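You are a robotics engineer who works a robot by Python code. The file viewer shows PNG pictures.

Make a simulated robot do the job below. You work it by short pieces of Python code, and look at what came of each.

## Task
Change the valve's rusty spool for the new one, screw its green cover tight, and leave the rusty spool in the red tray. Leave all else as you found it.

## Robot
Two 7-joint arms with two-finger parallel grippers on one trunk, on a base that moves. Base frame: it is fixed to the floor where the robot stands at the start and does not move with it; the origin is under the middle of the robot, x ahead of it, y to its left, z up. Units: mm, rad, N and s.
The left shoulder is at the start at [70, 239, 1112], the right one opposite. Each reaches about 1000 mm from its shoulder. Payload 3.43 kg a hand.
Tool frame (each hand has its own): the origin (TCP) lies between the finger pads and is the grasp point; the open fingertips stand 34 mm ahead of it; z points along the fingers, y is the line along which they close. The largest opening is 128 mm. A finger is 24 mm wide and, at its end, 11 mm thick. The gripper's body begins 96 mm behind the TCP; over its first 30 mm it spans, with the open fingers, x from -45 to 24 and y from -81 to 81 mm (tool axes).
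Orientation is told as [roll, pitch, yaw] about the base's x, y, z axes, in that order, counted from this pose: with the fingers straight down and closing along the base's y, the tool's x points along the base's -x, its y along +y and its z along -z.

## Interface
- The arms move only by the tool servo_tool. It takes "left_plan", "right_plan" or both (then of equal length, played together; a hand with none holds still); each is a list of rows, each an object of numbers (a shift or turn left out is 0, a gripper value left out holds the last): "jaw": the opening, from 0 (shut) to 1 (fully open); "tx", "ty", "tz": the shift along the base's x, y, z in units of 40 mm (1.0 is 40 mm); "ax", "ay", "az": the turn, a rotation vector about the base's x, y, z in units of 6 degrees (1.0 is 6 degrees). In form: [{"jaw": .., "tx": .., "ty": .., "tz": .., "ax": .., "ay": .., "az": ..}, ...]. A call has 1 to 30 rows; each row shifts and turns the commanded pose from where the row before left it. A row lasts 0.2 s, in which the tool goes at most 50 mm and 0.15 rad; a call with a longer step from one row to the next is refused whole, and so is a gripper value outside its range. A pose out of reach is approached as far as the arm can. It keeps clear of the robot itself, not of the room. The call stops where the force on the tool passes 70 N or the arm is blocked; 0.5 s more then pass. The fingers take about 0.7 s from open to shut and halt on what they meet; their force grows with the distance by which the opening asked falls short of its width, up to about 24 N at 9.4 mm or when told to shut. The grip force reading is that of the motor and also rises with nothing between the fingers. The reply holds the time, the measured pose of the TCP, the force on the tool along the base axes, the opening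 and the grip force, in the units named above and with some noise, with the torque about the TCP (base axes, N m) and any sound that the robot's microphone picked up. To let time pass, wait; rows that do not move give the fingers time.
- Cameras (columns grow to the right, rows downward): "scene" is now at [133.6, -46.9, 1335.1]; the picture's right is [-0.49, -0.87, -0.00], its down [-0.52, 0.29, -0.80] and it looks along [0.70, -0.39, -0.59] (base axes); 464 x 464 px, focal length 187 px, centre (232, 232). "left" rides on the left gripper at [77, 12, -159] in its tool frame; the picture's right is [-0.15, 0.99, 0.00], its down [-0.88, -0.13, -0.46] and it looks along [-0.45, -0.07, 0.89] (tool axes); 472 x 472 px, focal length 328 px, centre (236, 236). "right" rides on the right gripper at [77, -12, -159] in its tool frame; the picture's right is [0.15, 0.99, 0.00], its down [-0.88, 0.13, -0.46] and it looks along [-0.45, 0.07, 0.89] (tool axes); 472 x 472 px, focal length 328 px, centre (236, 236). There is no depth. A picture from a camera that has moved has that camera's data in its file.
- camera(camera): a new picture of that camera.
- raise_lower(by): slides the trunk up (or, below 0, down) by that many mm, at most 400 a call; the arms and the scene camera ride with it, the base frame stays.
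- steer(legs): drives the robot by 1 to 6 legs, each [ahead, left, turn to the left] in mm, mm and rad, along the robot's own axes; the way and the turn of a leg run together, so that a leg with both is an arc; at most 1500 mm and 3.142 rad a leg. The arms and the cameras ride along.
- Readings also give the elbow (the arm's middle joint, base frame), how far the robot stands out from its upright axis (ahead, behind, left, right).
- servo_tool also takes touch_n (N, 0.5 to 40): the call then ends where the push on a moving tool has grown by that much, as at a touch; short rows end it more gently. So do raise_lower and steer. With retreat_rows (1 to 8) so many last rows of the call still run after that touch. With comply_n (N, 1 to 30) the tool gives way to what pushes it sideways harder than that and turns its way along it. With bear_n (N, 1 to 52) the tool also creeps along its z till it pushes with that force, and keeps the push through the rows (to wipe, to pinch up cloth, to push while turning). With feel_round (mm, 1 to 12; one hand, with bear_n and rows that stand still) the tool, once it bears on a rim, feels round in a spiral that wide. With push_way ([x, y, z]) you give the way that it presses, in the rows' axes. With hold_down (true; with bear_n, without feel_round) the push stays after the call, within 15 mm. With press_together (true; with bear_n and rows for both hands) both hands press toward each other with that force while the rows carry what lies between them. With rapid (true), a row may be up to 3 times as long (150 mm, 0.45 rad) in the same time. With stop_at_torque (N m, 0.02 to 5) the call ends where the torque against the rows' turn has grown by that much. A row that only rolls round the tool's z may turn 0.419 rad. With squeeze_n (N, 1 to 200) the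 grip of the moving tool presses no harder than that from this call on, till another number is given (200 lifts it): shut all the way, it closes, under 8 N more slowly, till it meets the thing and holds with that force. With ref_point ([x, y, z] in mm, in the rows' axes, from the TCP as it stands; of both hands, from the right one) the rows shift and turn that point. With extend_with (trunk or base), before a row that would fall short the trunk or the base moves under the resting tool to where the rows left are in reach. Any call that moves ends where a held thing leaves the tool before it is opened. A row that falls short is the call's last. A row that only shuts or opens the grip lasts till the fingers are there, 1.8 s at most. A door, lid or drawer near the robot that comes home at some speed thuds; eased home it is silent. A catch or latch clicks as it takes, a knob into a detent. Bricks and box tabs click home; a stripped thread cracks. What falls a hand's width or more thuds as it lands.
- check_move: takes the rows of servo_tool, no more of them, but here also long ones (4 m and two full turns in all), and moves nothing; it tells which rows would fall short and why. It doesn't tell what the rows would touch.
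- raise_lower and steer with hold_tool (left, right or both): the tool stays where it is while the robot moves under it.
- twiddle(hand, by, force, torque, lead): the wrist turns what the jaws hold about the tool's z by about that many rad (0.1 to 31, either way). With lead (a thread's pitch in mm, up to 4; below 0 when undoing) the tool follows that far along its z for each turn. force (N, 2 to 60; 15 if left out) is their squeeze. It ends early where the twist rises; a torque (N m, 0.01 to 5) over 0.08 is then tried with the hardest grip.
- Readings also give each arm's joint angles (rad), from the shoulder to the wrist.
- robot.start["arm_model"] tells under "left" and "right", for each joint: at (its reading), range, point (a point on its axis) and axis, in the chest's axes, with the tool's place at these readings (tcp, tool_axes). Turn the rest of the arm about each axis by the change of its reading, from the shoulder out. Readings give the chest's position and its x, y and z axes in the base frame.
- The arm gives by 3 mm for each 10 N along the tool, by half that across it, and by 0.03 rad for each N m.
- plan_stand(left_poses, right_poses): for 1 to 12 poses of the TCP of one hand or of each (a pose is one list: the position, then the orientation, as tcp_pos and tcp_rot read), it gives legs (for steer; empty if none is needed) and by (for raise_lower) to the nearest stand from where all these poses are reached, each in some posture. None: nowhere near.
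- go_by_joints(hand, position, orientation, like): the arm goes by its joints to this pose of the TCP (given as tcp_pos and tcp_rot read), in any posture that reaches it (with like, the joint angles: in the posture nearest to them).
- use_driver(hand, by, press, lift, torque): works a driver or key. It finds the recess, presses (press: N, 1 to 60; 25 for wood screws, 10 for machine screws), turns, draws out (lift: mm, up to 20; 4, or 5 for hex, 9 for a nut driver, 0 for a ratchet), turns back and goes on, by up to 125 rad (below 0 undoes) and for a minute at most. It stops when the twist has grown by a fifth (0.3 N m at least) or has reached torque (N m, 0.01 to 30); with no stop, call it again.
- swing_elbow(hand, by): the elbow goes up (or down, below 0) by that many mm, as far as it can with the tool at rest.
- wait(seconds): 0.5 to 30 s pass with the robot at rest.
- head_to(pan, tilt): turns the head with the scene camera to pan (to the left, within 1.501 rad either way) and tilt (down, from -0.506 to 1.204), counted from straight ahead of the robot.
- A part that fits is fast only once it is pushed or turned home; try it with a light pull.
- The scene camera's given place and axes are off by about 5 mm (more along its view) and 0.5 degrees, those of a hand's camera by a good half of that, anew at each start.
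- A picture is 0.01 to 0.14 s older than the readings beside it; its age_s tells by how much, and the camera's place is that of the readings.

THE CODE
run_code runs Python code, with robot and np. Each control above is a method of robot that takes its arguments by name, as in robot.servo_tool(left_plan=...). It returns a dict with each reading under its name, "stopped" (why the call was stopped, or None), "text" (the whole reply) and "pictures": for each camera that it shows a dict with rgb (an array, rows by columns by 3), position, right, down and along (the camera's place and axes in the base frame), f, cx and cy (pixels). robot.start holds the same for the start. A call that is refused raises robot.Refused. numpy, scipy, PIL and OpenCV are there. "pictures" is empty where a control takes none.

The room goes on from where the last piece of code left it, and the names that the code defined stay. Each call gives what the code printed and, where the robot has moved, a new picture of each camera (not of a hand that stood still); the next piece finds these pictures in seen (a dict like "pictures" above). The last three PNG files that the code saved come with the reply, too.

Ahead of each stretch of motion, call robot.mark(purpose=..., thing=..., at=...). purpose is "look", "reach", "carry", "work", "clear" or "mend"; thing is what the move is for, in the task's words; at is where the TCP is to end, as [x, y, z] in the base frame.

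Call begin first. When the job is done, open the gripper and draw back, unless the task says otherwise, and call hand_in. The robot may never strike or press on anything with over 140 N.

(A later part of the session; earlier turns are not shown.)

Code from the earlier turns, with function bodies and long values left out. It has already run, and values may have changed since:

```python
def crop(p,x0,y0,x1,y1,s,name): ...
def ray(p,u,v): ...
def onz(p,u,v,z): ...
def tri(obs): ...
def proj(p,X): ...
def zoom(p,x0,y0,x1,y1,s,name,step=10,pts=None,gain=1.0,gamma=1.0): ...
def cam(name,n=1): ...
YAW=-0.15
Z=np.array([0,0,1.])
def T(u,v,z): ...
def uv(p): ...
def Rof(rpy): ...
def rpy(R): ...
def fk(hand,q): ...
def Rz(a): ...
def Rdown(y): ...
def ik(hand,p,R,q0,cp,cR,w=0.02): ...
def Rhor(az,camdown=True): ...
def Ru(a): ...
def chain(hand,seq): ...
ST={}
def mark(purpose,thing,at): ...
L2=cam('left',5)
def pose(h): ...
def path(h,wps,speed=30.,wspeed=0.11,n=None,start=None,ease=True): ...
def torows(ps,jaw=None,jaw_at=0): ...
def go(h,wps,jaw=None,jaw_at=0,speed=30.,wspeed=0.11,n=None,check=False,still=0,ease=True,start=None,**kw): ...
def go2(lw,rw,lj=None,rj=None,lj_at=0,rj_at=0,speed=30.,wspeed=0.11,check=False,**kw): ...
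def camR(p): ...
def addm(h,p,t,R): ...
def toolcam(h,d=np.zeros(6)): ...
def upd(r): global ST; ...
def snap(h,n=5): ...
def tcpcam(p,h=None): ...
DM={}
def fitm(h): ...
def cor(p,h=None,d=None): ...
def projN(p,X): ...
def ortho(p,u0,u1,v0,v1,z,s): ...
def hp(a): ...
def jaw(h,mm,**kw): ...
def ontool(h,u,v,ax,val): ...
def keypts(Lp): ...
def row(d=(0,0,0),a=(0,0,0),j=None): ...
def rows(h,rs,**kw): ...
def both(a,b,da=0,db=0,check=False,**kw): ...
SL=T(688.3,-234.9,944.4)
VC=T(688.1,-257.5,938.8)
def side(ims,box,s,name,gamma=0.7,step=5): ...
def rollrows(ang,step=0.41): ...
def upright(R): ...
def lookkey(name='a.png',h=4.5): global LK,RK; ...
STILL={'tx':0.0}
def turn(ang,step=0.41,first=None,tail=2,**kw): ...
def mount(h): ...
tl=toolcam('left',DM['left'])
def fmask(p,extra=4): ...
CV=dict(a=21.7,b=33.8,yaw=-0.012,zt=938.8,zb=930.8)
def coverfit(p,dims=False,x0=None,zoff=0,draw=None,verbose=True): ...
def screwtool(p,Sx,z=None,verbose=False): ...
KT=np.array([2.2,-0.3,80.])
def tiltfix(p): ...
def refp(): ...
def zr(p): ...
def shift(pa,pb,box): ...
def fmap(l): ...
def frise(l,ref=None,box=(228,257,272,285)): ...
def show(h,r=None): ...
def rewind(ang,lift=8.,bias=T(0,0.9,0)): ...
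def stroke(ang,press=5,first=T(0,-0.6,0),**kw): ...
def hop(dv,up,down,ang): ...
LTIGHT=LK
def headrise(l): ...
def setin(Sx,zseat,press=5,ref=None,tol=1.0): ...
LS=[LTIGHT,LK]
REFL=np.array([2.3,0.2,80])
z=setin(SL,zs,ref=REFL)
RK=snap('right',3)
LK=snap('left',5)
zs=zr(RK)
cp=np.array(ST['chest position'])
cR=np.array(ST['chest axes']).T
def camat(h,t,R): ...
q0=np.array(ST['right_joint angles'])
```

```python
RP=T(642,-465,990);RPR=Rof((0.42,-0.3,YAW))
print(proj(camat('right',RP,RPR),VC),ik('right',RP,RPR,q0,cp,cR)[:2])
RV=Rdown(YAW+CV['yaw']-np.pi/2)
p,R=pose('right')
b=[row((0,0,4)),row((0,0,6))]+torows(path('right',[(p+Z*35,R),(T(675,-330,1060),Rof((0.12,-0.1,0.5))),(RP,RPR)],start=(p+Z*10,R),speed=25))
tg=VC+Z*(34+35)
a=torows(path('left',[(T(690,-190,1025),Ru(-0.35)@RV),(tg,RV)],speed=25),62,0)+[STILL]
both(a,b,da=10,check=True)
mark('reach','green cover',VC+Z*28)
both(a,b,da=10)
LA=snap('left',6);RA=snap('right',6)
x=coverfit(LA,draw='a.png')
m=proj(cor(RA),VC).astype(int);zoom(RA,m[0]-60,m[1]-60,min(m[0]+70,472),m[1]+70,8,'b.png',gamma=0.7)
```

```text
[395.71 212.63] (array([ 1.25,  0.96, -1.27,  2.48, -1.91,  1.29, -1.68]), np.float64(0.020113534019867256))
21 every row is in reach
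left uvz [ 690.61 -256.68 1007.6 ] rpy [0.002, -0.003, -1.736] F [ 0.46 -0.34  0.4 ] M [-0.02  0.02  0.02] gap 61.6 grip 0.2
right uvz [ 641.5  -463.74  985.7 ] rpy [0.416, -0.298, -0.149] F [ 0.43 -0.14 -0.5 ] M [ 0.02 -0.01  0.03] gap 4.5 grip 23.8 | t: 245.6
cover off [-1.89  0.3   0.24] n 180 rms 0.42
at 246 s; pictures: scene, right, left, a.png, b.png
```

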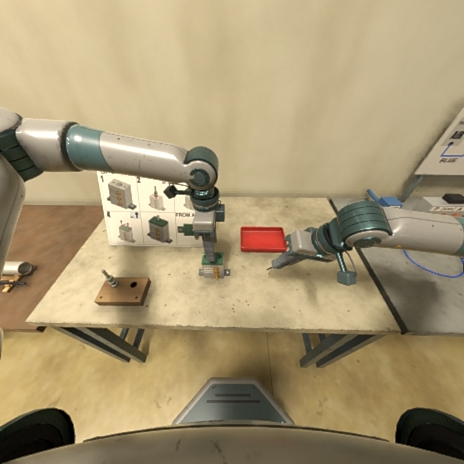

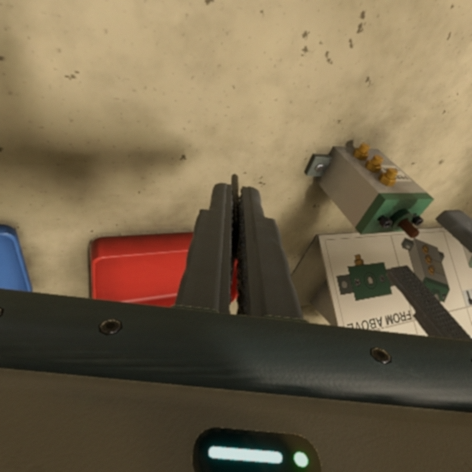

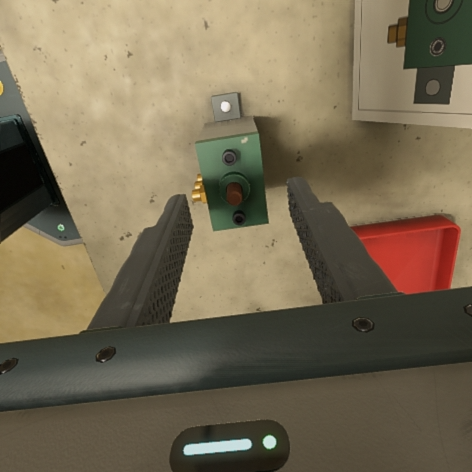

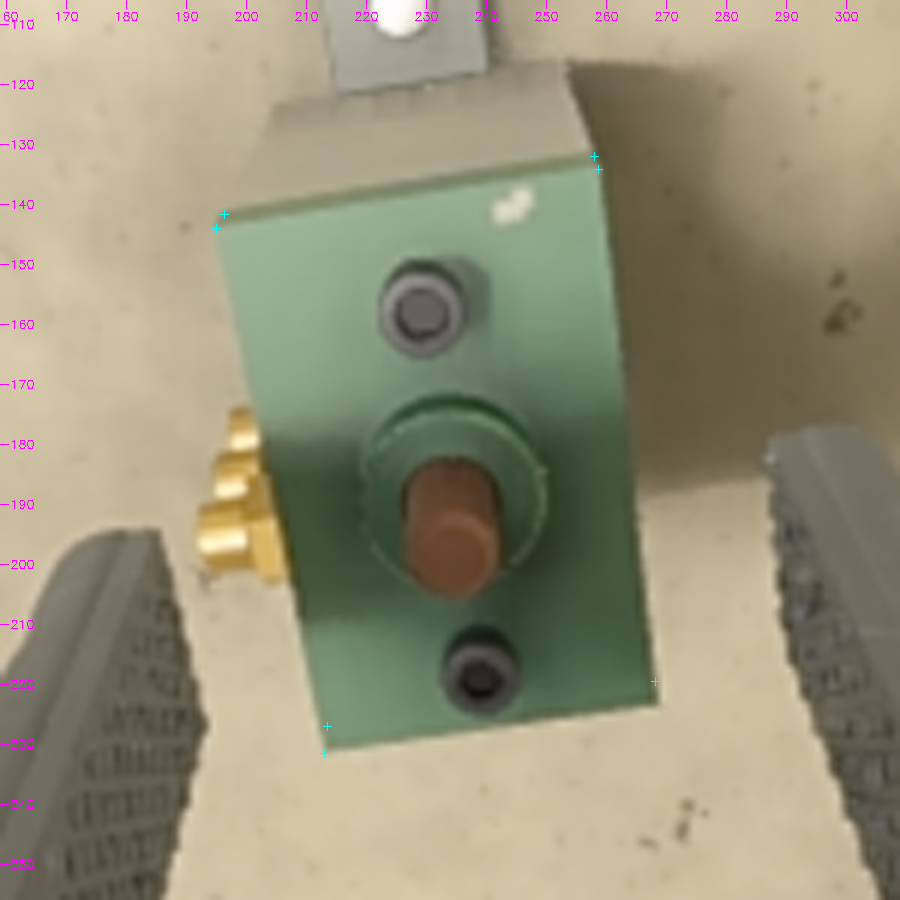

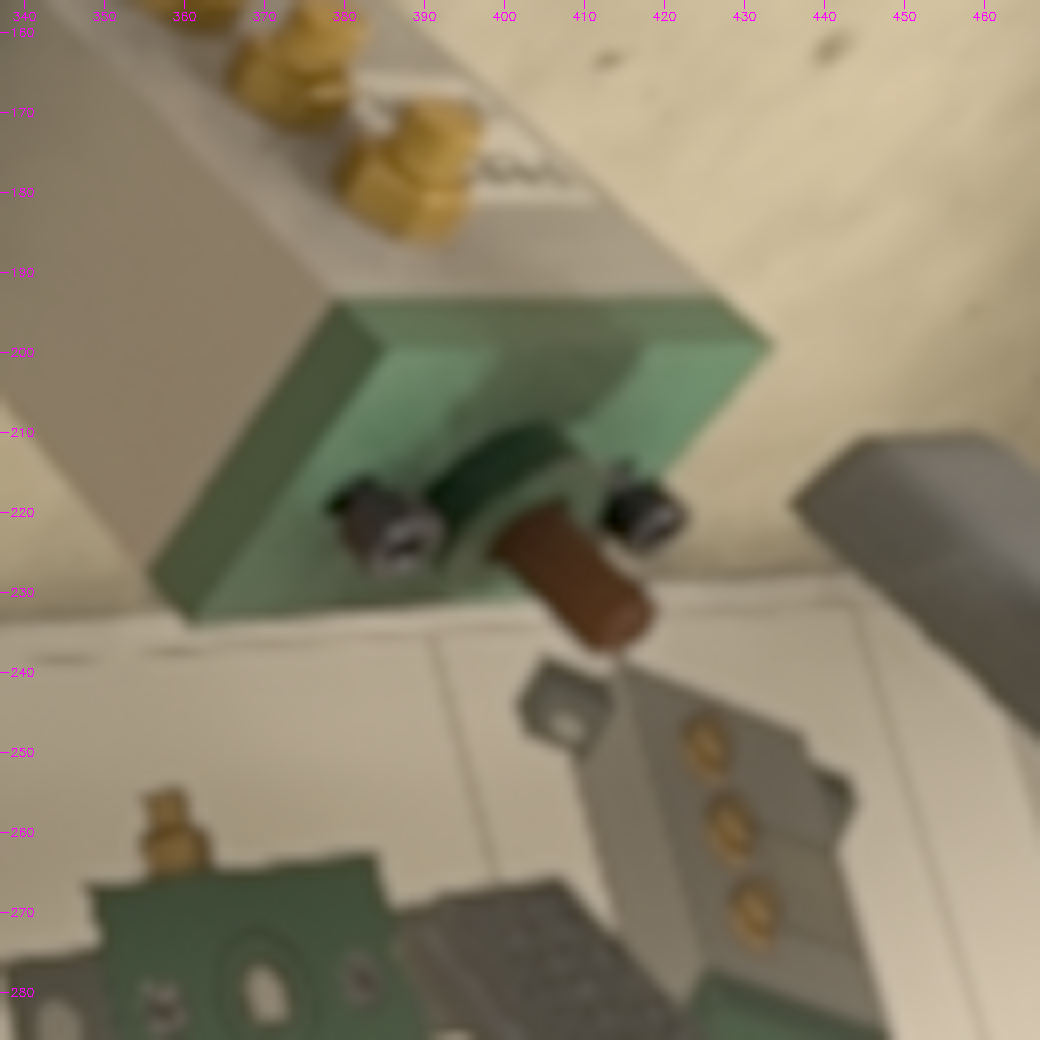

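```python
def shifted(c,x): c=dict(c);c['position']=c['position']-T(x[0],x[1],0);return c
xr=coverfit(RA);xl=coverfit(LA,dims=True)
ca,cb=shifted(cor(LA),xl),shifted(cor(RA),xr)
for n,o1,o2 in [('sl',(229.2,158.5),(419,221.5)),('sr',(238.8,218.7),(387.5,223.5)),('stem',(234.3,198.2),(414.5,233))]:
    x,e=tri([(ca,*o1),(cb,*o2)]);print(n,uv(x),e)
t,R=tcpcam(LA);print(uv(t),rpy(R)*1000)
d=VC+T(xl[0],xl[1],28)-t;print(uv(d))
go('left',[(t+d*[1,1,0.4],RV),(t+d,RV)],start=(t,R),speed=10,jaw=54,jaw_at=3,still=1)
LB=snap('left',5);RB=snap('right',5)
x=coverfit(LB,dims=True,draw='a.png');t,R=tcpcam(LB);print('cover in tool',R.T@(VC+T(x[0],x[1],0)-t),rpy(R)*1000)
zoom(RB,335,160,465,290,8,'b.png',gamma=0.7)
```

```text
cover off [-1.11 -2.05  0.08] n 90 rms 0.28
cover off [-1.89  0.4   0.35 -0.1  -0.34] n 179 rms 0.31
sl [ 688.32 -234.87  947.97] [0.19, 0.19]
sr [ 687.67 -278.93  948.18] [0.23, 0.23]
stem [ 687.76 -257.22  962.87] [0.53, 0.53]
[ 688.9  -257.62 1007.26] [    1.73    -2.15 -1734.2 ]
[ -2.68   0.52 -40.46]
left uvz [ 685.92 -257.08  967.  ] rpy [-0.008, -0.002, -1.734] F [ 0.02  0.51 -0.6 ] M [-0.03 -0.    0.  ] gap 53.6 grip 0.0 | t: 247.3
cover off [-0.74  0.49  0.7   0.06 -0.31] n 172 rms 0.33
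cover in tool [ 0.42  2.2  28.58] [   -4.74    -0.21 -1733.77]
at 247 s; pictures: scene, left, a.png, b.png
```

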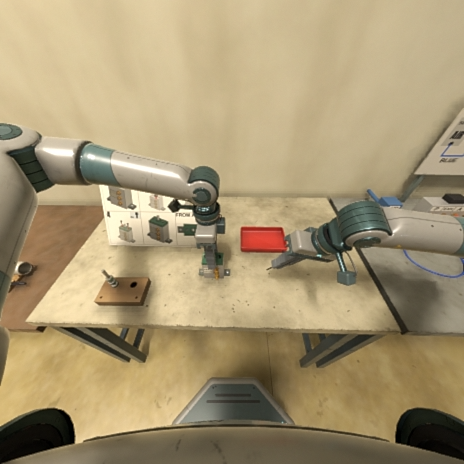

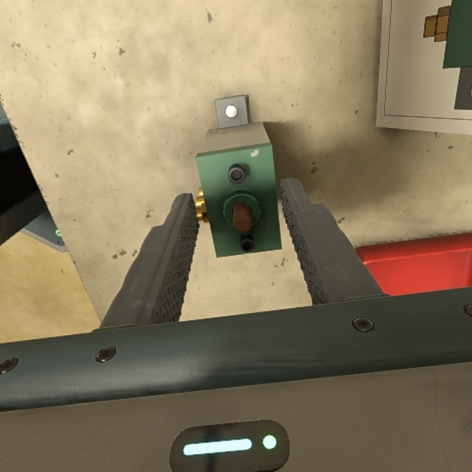

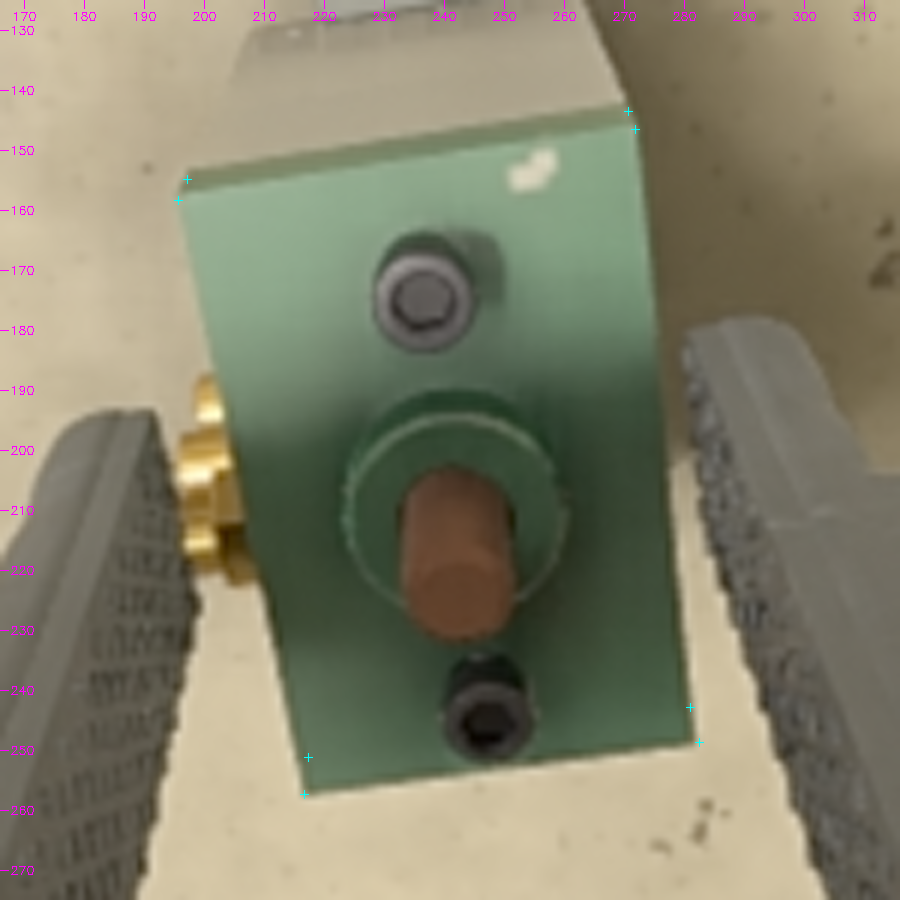

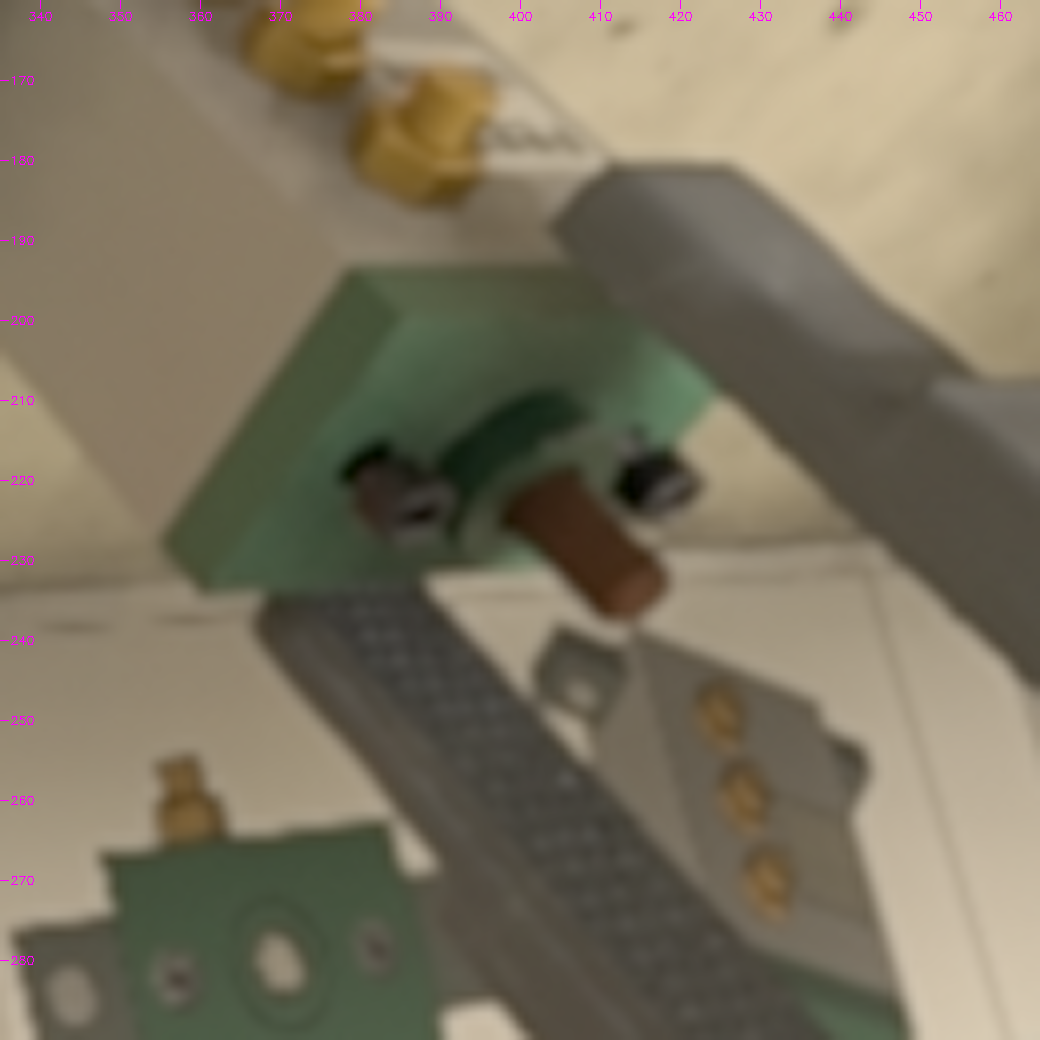

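```python
X,e=tri([(shifted(cor(LB),x),199,226),(shifted(cor(RB),xr),404,188.5)]);print('fingertip',uv(X),e)
dz=float(np.clip(932.8-X[2],-1.5,1.5))
rows('left',[row(T(1.8,0.3,dz),(0,0,0.005)),STILL,{'jaw':0.0}])
LC=snap('left',5);RC=snap('right',5)
x=coverfit(LC,dims=True);t,R=tcpcam(LC);print('cover in tool',R.T@(VC+T(x[0],x[1],0)-t),uv(t),rpy(R)*1000)
CPOS=T(625,-135,850)
mark('carry','green cover',CPOS+Z*36)
rows('left',[row((0,0,1.5))]*6+[STILL]*2,touch_n=7)
LD=snap('left',5);RD=snap('right',5)
side([RC,RD],(345,175,445,260),6,'b.png',step=10)
side([LC,LD],(185,135,290,270),5,'a.png',step=10)
```

```text
fingertip [ 658.3  -268.22  934.12] [0.14, 0.14]
left uvz [ 688.24 -257.04  964.5 ] rpy [-0.004, -0.001, -1.737] F [1.17 0.28 0.6 ] M [ 0.   -0.02  0.04] gap 44.0 grip 24.1 | t: 248.9
cover off [-2.55  1.67  0.95  0.04 -0.52] n 120 rms 0.19
cover in tool [ 1.32  0.38 25.26] [ 685.28 -257.15  964.07] [   -5.42     0.25 -1736.1 ]
left uvz [ 687.69 -257.42  974.1 ] rpy [-0.007, -0.004, -1.735] F [-0.01 -1.92 -1.  ] M [-0.   -0.04  0.  ] gap 44.0 grip 24.3 | t: 250.7
at 251 s; pictures: scene, left, b.png, a.png
```

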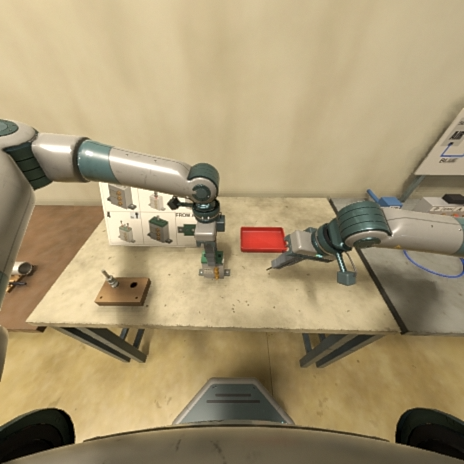

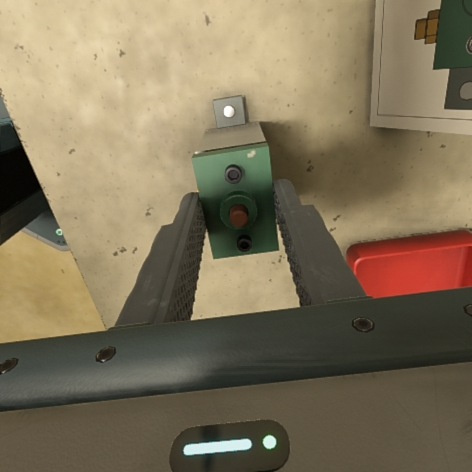

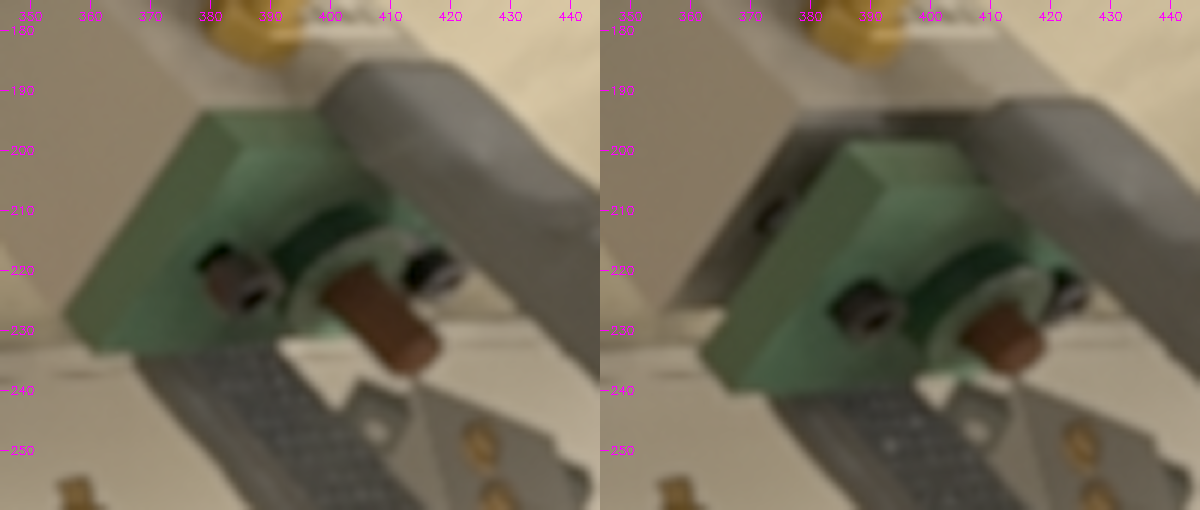

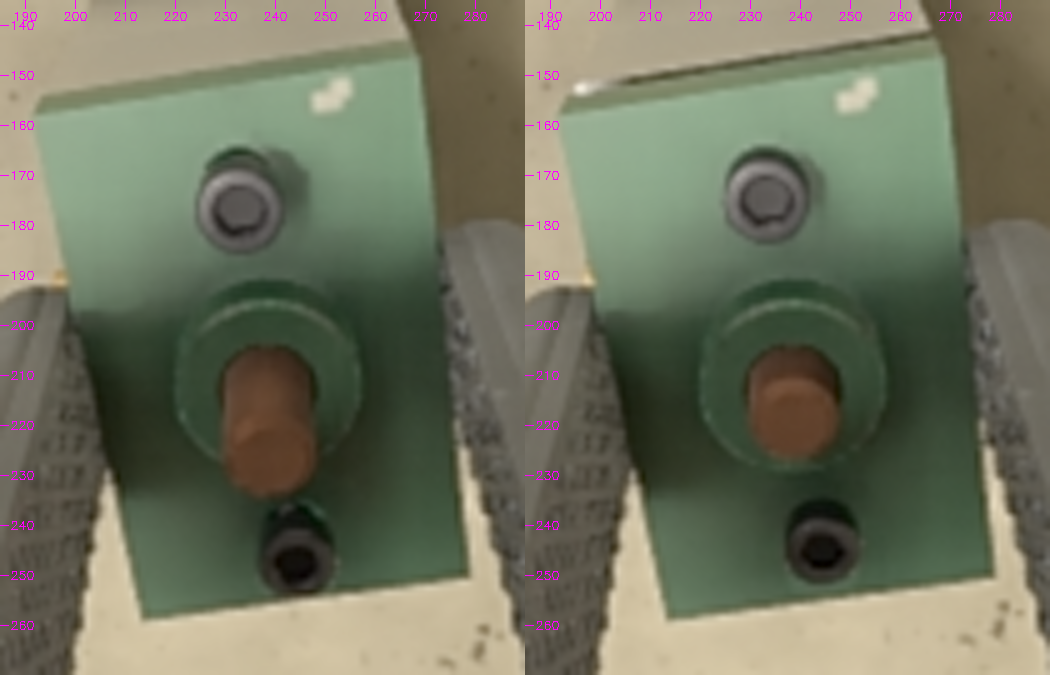

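```python
CGRIP=(tcpcam(LC),pose('left'))
p,R=pose('left')
go('left',[(p+T(0,-0.4,28),R)],speed=7,ease=False,touch_n=10)
if not ST['stopped']:
    p,R=pose('left')
    go('left',[(p+Z*14,R),(T(660,-190,1012),RV),(CPOS+T(3,-5,100),RV),(CPOS+Z*50,RV)],speed=18)
LE=snap('left',5);RE=snap('right',6)
zoom(RE,335,160,445,260,9,'b.png',gamma=0.7)
```

```text
left uvz [ 689.28 -258.6  1002.8 ] rpy [-0.007, -0.002, -1.735] F [ 1.24  0.49 -0.7 ] M [0.07 0.   0.  ] gap 44.0 grip 23.7 | t: 252.3
left uvz [ 624.   -133.15  901.1 ] rpy [0.002, 0.0, -1.735] F [ 0.11  0.62 -1.6 ] M [ 0.   -0.01  0.02] gap 44.0 grip 23.5 | t: 255.8
at 256 s; pictures: scene, left, b.png
```

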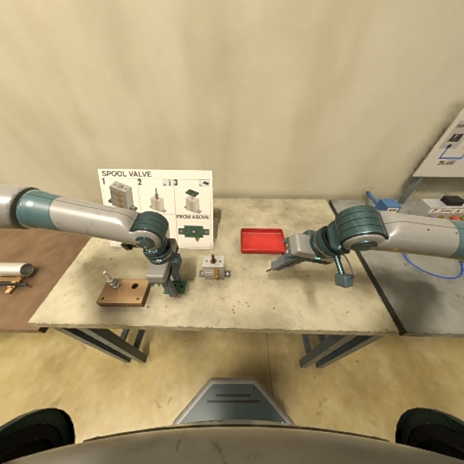

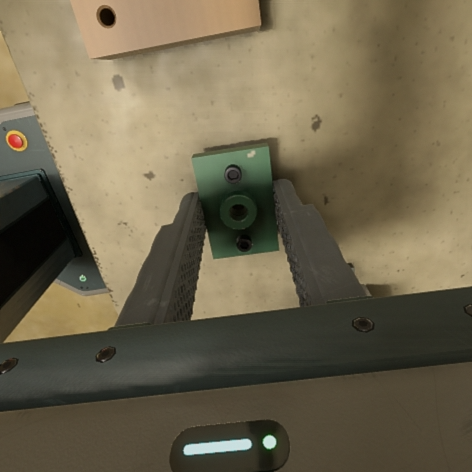

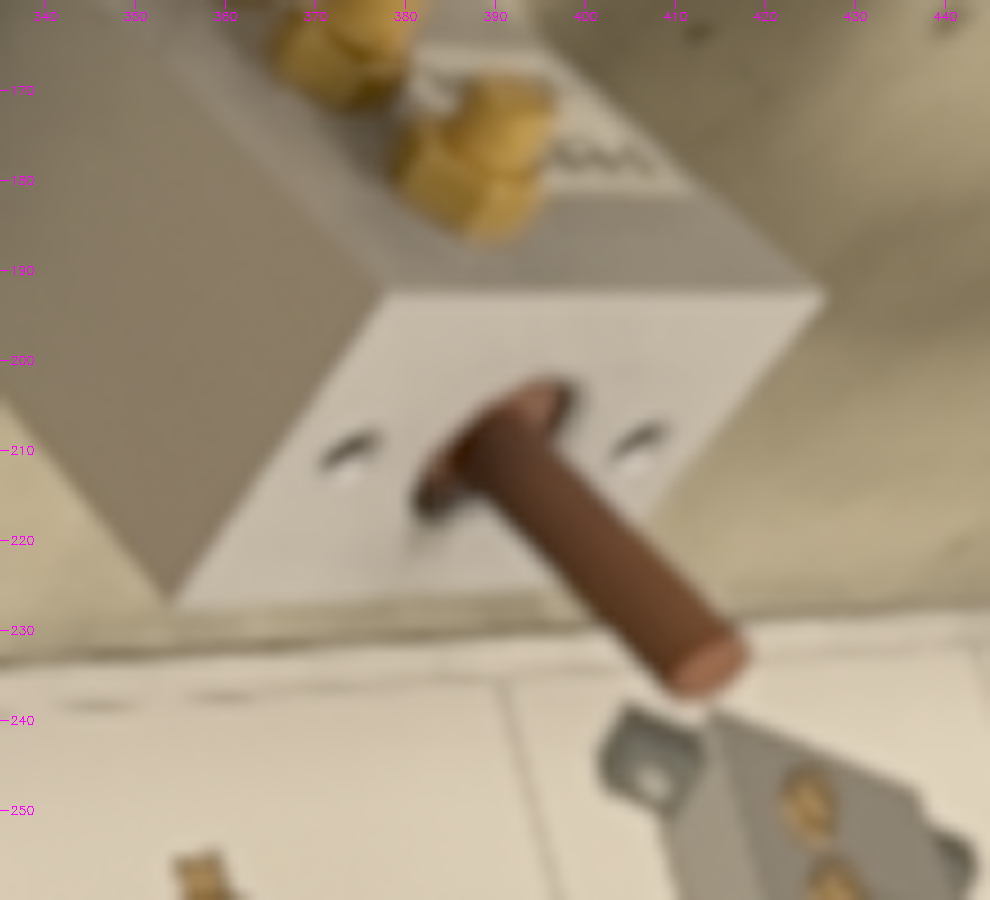

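```python
rows('left',[row((0,0,-3))]*3+[row((0,0,-1.5))]*10,touch_n=4)
LF=snap('left',5)
side([LE,LF],(185,135,290,270),5,'a.png',step=10)
```

```text
left uvz [ 624.03 -132.64  885.6 ] rpy [0.002, -0.001, -1.735] F [-0.43 -0.47 -1.  ] M [-0.05  0.03 -0.03] gap 44.0 grip 23.8 | t: 258.4 | stopped in row 11 (left hand): the force on the tool changed by as much as was asked; the commanded pose now lies on the row's line, as far along as the tool got
at 258 s; pictures: scene, left, a.png
```

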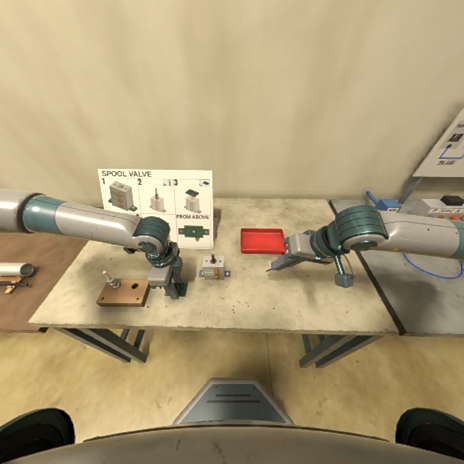

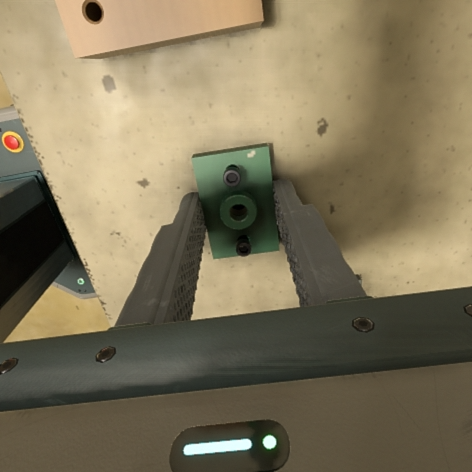

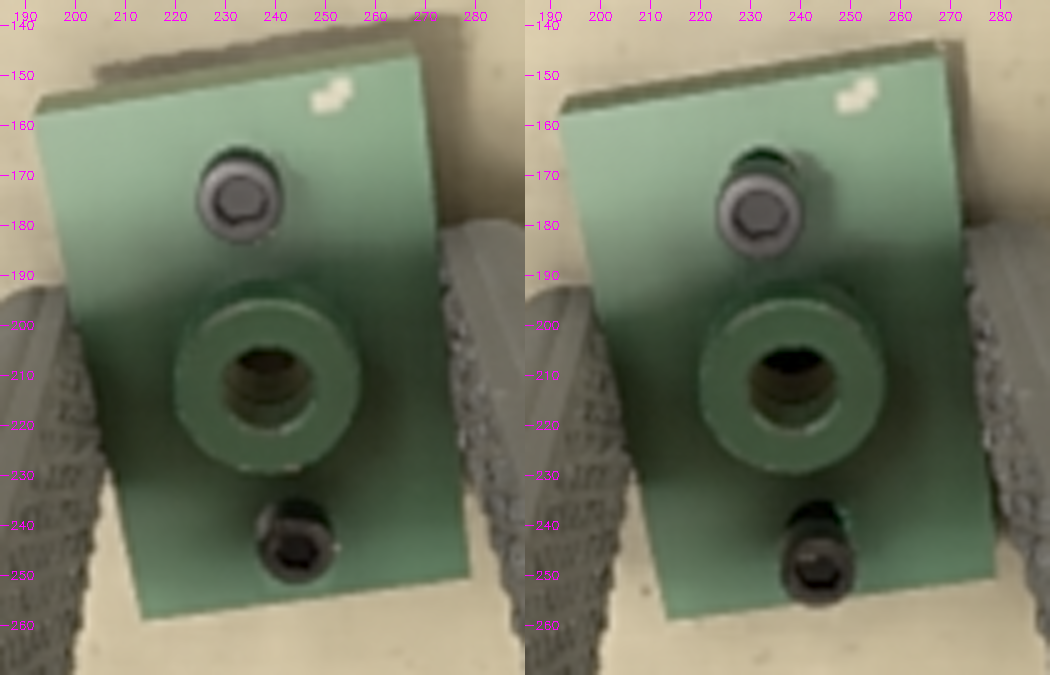

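```python
CSET=(tcpcam(LF),pose('left'))
mark('clear','green cover',CPOS+Z*80)
rows('left',[row((0,0,-0.5)),{'jaw':56/128}])
LG=snap('left',4)
mark('reach','rusty spool',VC+Z*32)
p,R=pose('left')
go('left',[(p+Z*45,R),(T(650,-180,1000),RV),(VC*[1,1,0]+T(-1,3,1010),RV)],speed=22,jaw=26,jaw_at=5,still=1)
LH=snap('left',6);RH=snap('right',4)
zoom(LH,175,110,295,245,7,'a.png',gamma=0.8)
side([LF,LG],(175,135,295,270),5,'b.png',step=10)
```

```text
left uvz [ 623.67 -132.29  884.  ] rpy [0.002, 0.0, -1.737] F [-0.18 -0.13 -0.2 ] M [-0.01  0.01  0.01] gap 55.8 grip 0.1 | t: 259.3
left uvz [ 688.18 -256.64 1011.1 ] rpy [0.002, 0.0, -1.735] F [-0.01  1.41 -0.5 ] M [0.04 0.04 0.01] gap 25.6 grip 0.1 | t: 262.2
at 262 s; pictures: scene, left, a.png, b.png
```

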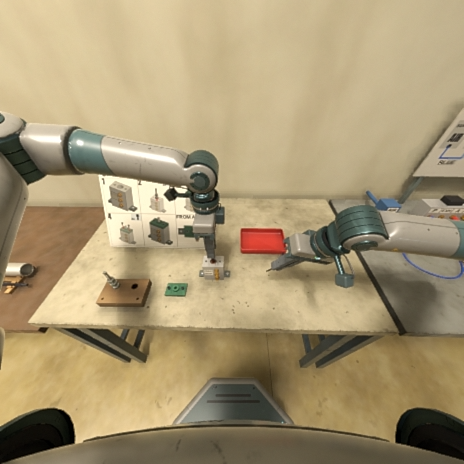

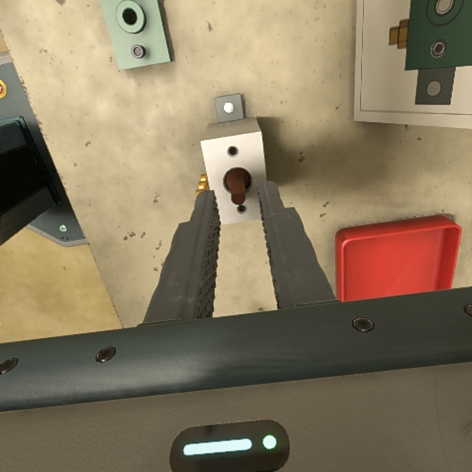

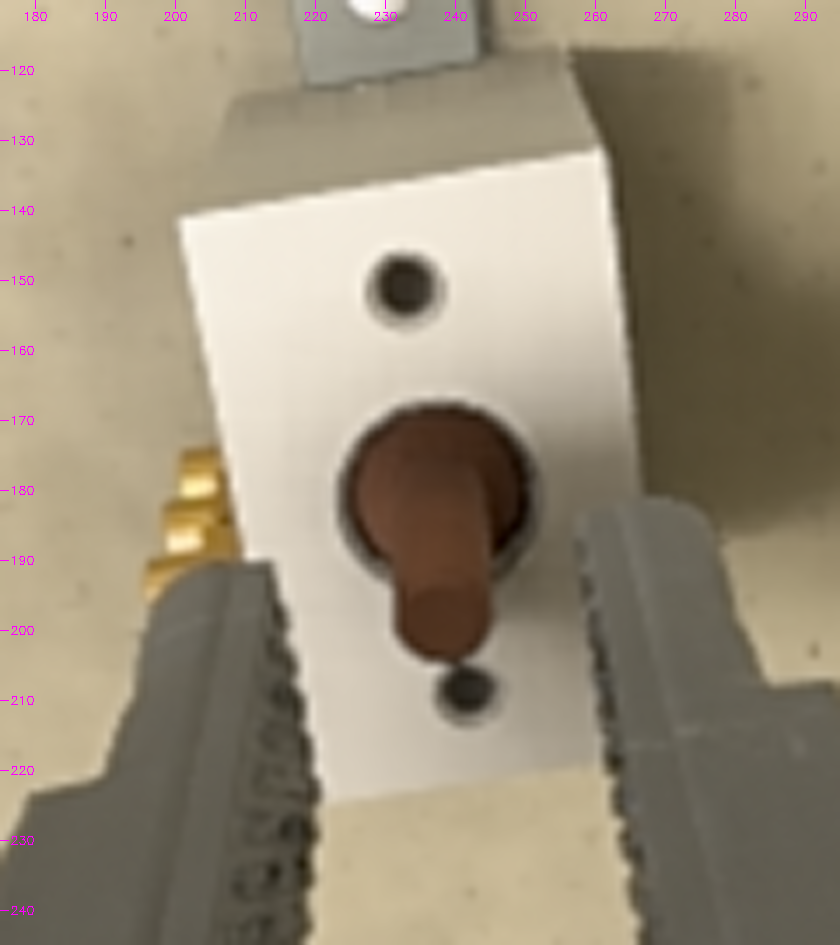

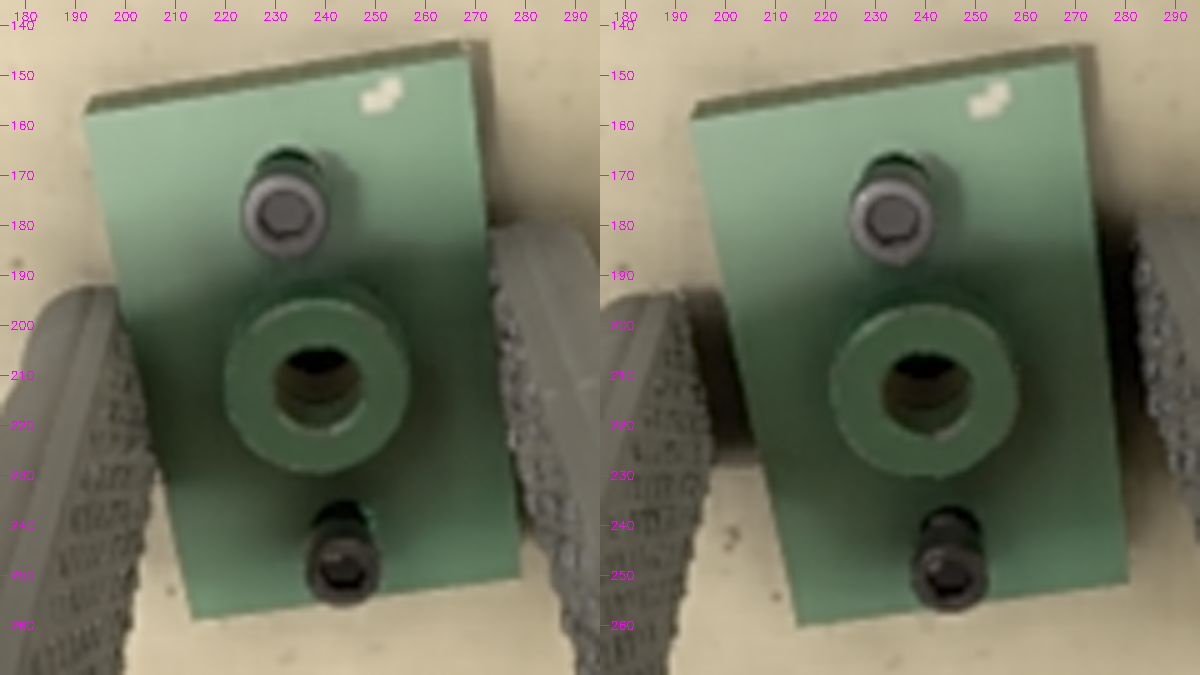

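```python
c=cor(LH);t,R=tcpcam(LH)
h1,h2=onz(c,232.8,151.5,930.8),onz(c,241.7,208.9,930.8);st=onz(c,238,198.6,963.3)
print(uv(h1),uv(h2),uv((h1+h2)/2),uv(st),uv(t),rpy(R)*1000,uv(onz(c,200.3,141,930.8)),uv(onz(c,261.3,131.3,930.8)))
tg=st*[1,1,0]+Z*971
go('left',[(tg+Z*15,RV),(tg,RV)],start=(t,R),speed=10,jaw=20,jaw_at=3,still=1)
LI=snap('left',5);RI=snap('right',4)
zoom(LI,175,120,295,260,7,'a.png',gamma=0.7,pts=[proj(tl,(0,0,z)) for z in (8,40)])
zoom(RI,335,160,465,290,8,'b.png',gamma=0.7)
```

```text
[ 685.55 -234.89  930.8 ] [ 684.91 -280.02  930.8 ] [ 685.23 -257.45  930.8 ] [ 685.22 -258.99  963.3 ] [ 685.62 -257.62 1011.59] [    2.37     2.61 -1736.48] [ 664.01 -223.79  930.8 ] [ 707.65 -224.3   930.8 ]
left uvz [ 686.23 -258.45  969.9 ] rpy [0.0, 0.0, -1.735] F [0.53 0.49 0.5 ] M [ 0.02 -0.03  0.01] gap 19.8 grip 0.0 | t: 264.1
at 264 s; pictures: scene, left, a.png, b.png
```

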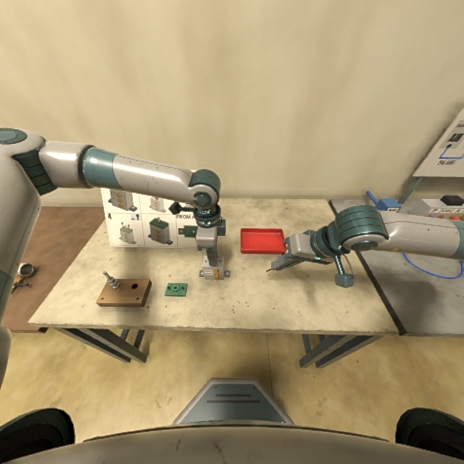

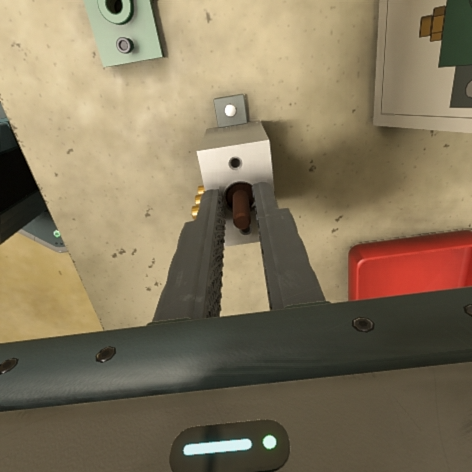

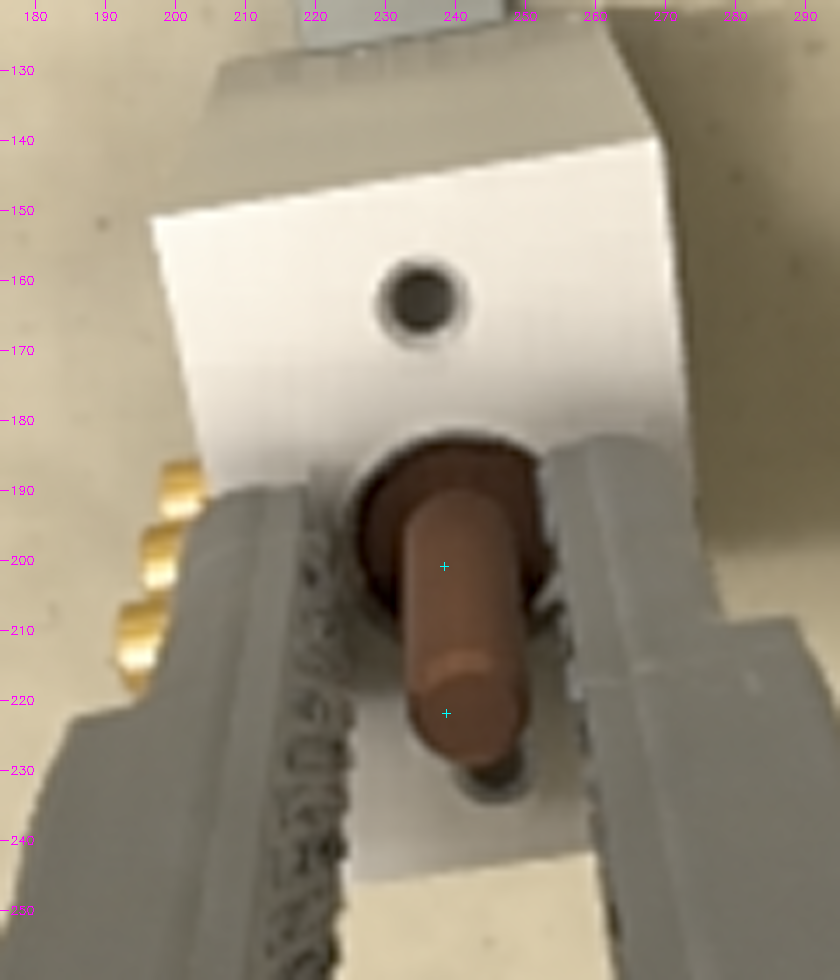

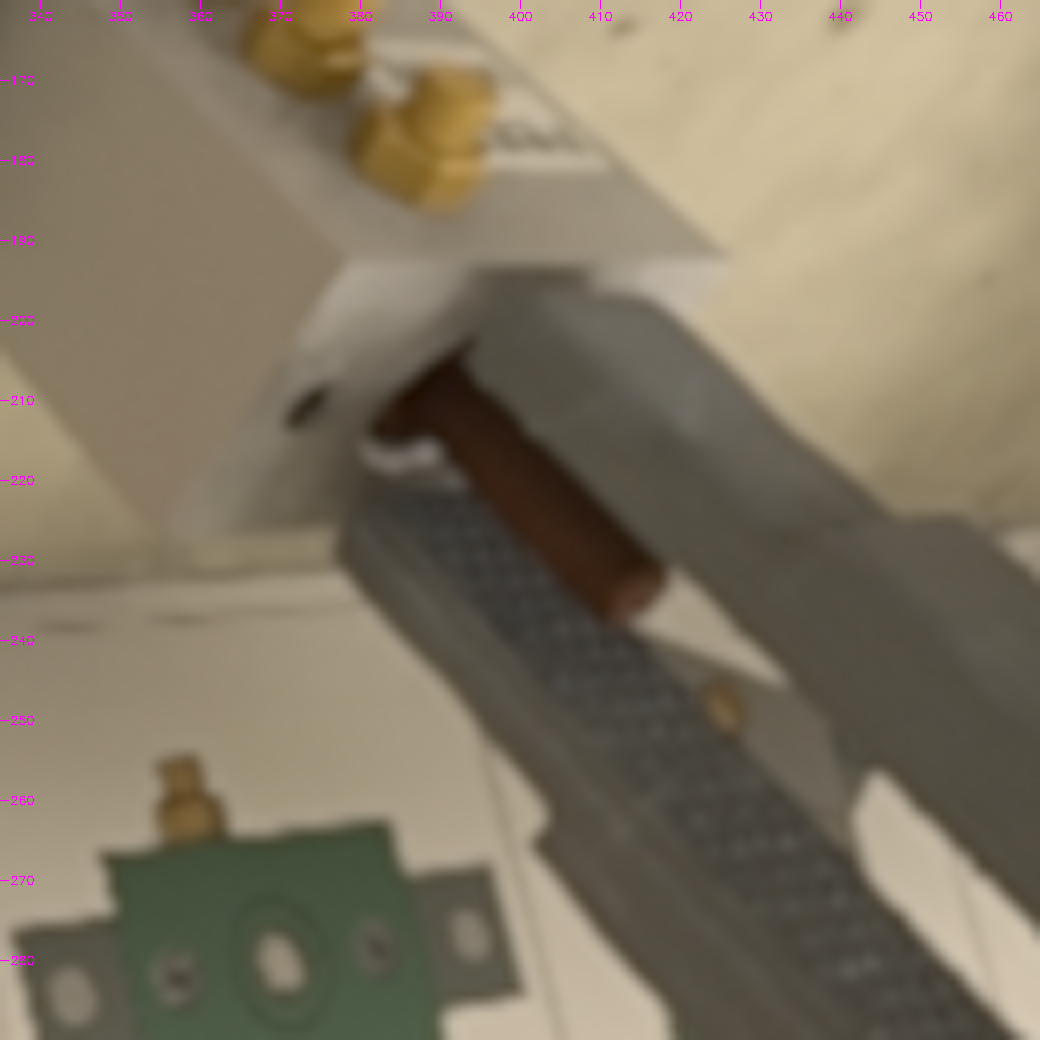

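```python
rows('left',[row(T(1.4,0.3,0)),STILL,{'jaw':0.0}])
LJ=snap('left',5);RJ=snap('right',4);SGRIP=(tcpcam(LJ),pose('left'))
mark('carry','rusty spool',VC+Z*120)
rows('left',[row((0,0,2)),row((0,0,3))]+[row((0,0,5))]*7+[STILL]*2,touch_n=12)
LK1=snap('left',3);RK1=snap('right',3)
if not ST['stopped'] and np.linalg.norm(ST['left_force'][:2])<4:
    rows('left',[row((0,0,5))]*9+[STILL]*2,touch_n=12)
LK2=snap('left',5);RK2=snap('right',5)
zoom(LK2,175,120,295,260,7,'a.png',gamma=0.7)
zoom(RK2,342,160,472,310,7,'b.png',gamma=0.7)
```

```text
left uvz [ 687.48 -257.35  970.  ] rpy [-0.001, 0.0, -1.735] F [ 0.37  0.26 -0.2 ] M [-0.    0.02  0.02] gap 8.7 grip 23.9 | t: 265.1
left uvz [ 688.62 -256.88 1009.5 ] rpy [-0.007, 0.002, -1.735] F [-2.93  0.67 -1.9 ] M [0.06 0.23 0.  ] gap 8.7 grip 24.1 | t: 267.5
left uvz [ 687.76 -258.53 1054.7 ] rpy [0.0, 0.0, -1.735] F [-0.54  0.22 -0.5 ] M [-0.02  0.03  0.  ] gap 8.7 grip 23.9 | t: 270.0
at 270 s; pictures: scene, left, a.png, b.png
```

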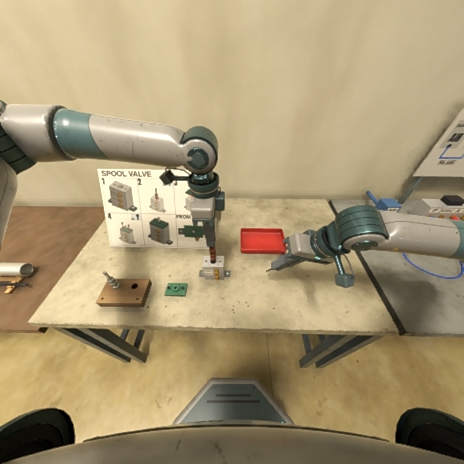

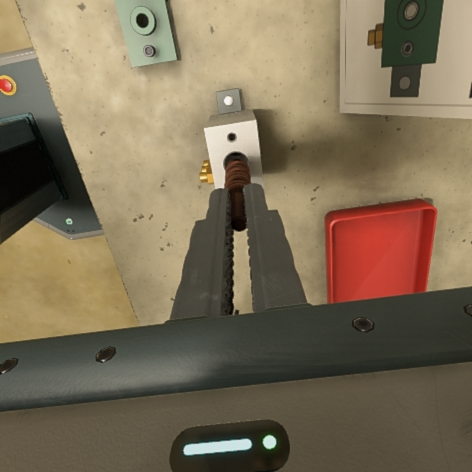

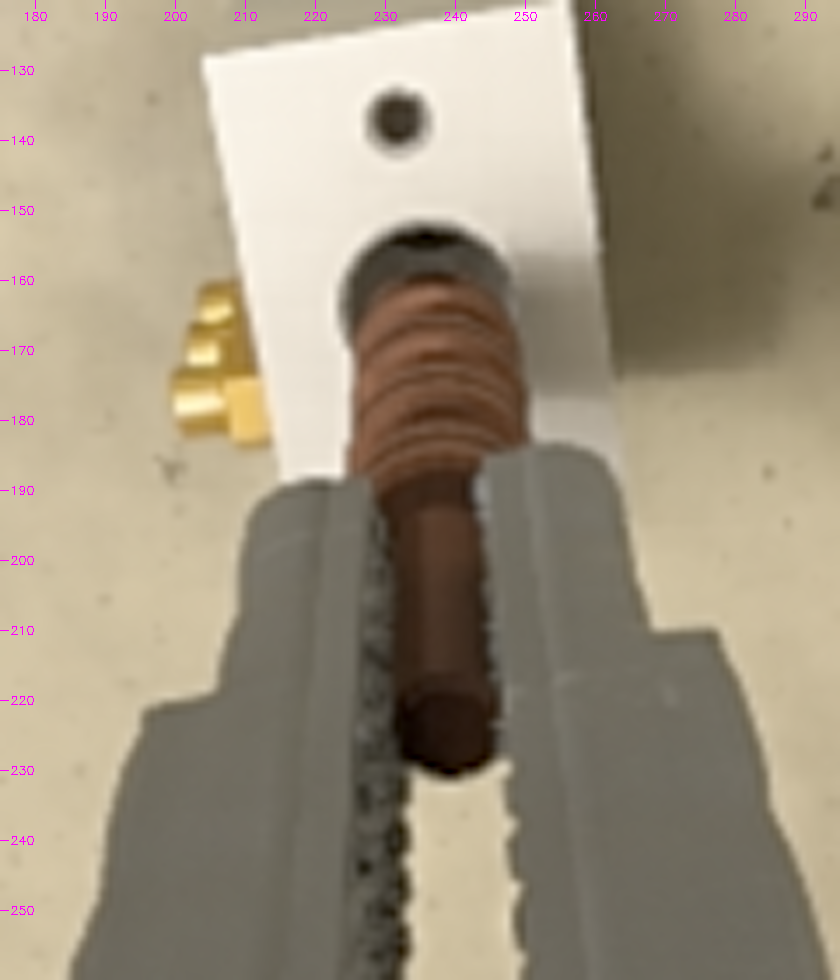

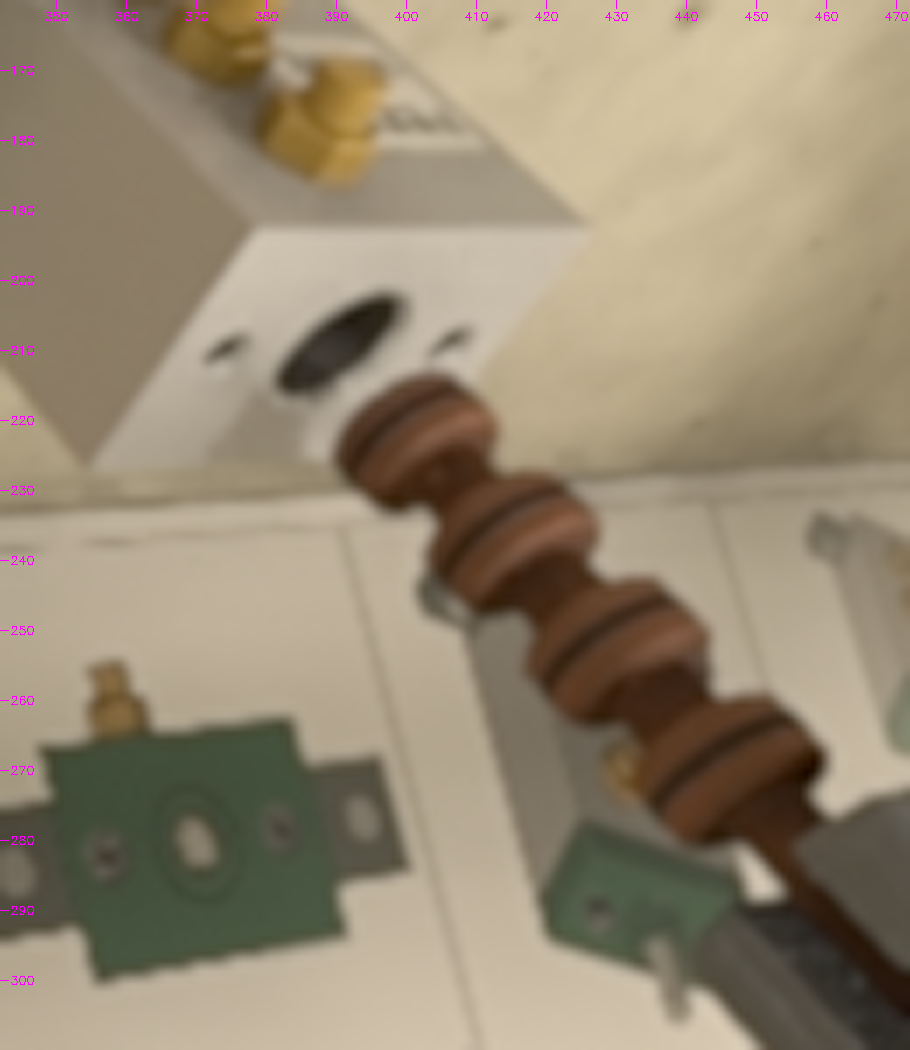

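```python
c2=cor(L2,'left');tr=np.mean([onz(c2,u,v,870) for u,v in [(100,83),(238,64),(247,158),(124,174)]],0);print(uv(tr))
TR=T(833,-445,853)
wp=[(T(785,-345,1050),RV),(TR*[1,1,0]+T(-4,8,1010),RV),(TR+Z*124,RV)]
go('left',wp,speed=20,check=True)
mark('carry','rusty spool',TR+Z*110)
go('left',wp,speed=20)
rows('left',[row((0,0,-2.5))]*3+[row((0,0,-1.5))]*11,touch_n=3.5)
LM=snap('left',5);RM=snap('right',5)
zoom(LM,175,120,295,260,7,'a.png',gamma=0.7)
```

```text
[ 837.1  -445.37  870.  ]
16 every row is in reach
left uvz [ 833.17 -445.09  977.4 ] rpy [0.0, 0.002, -1.735] F [ 0.16 -0.38 -0.6 ] M [-0.02  0.04 -0.03] gap 8.7 grip 23.7 | t: 273.8
left uvz [ 833.46 -444.34  966.1 ] rpy [-0.001, 0.002, -1.735] F [-0.54  0.93  1.  ] M [ 0.01 -0.01  0.01] gap 8.7 grip 24.2 | t: 276.1 | stopped in row 9 (left hand): the force on the tool changed by as much as was asked; the commanded pose now lies on the row's line, as far along as the tool got
at 276 s; pictures: scene, left, a.png
```

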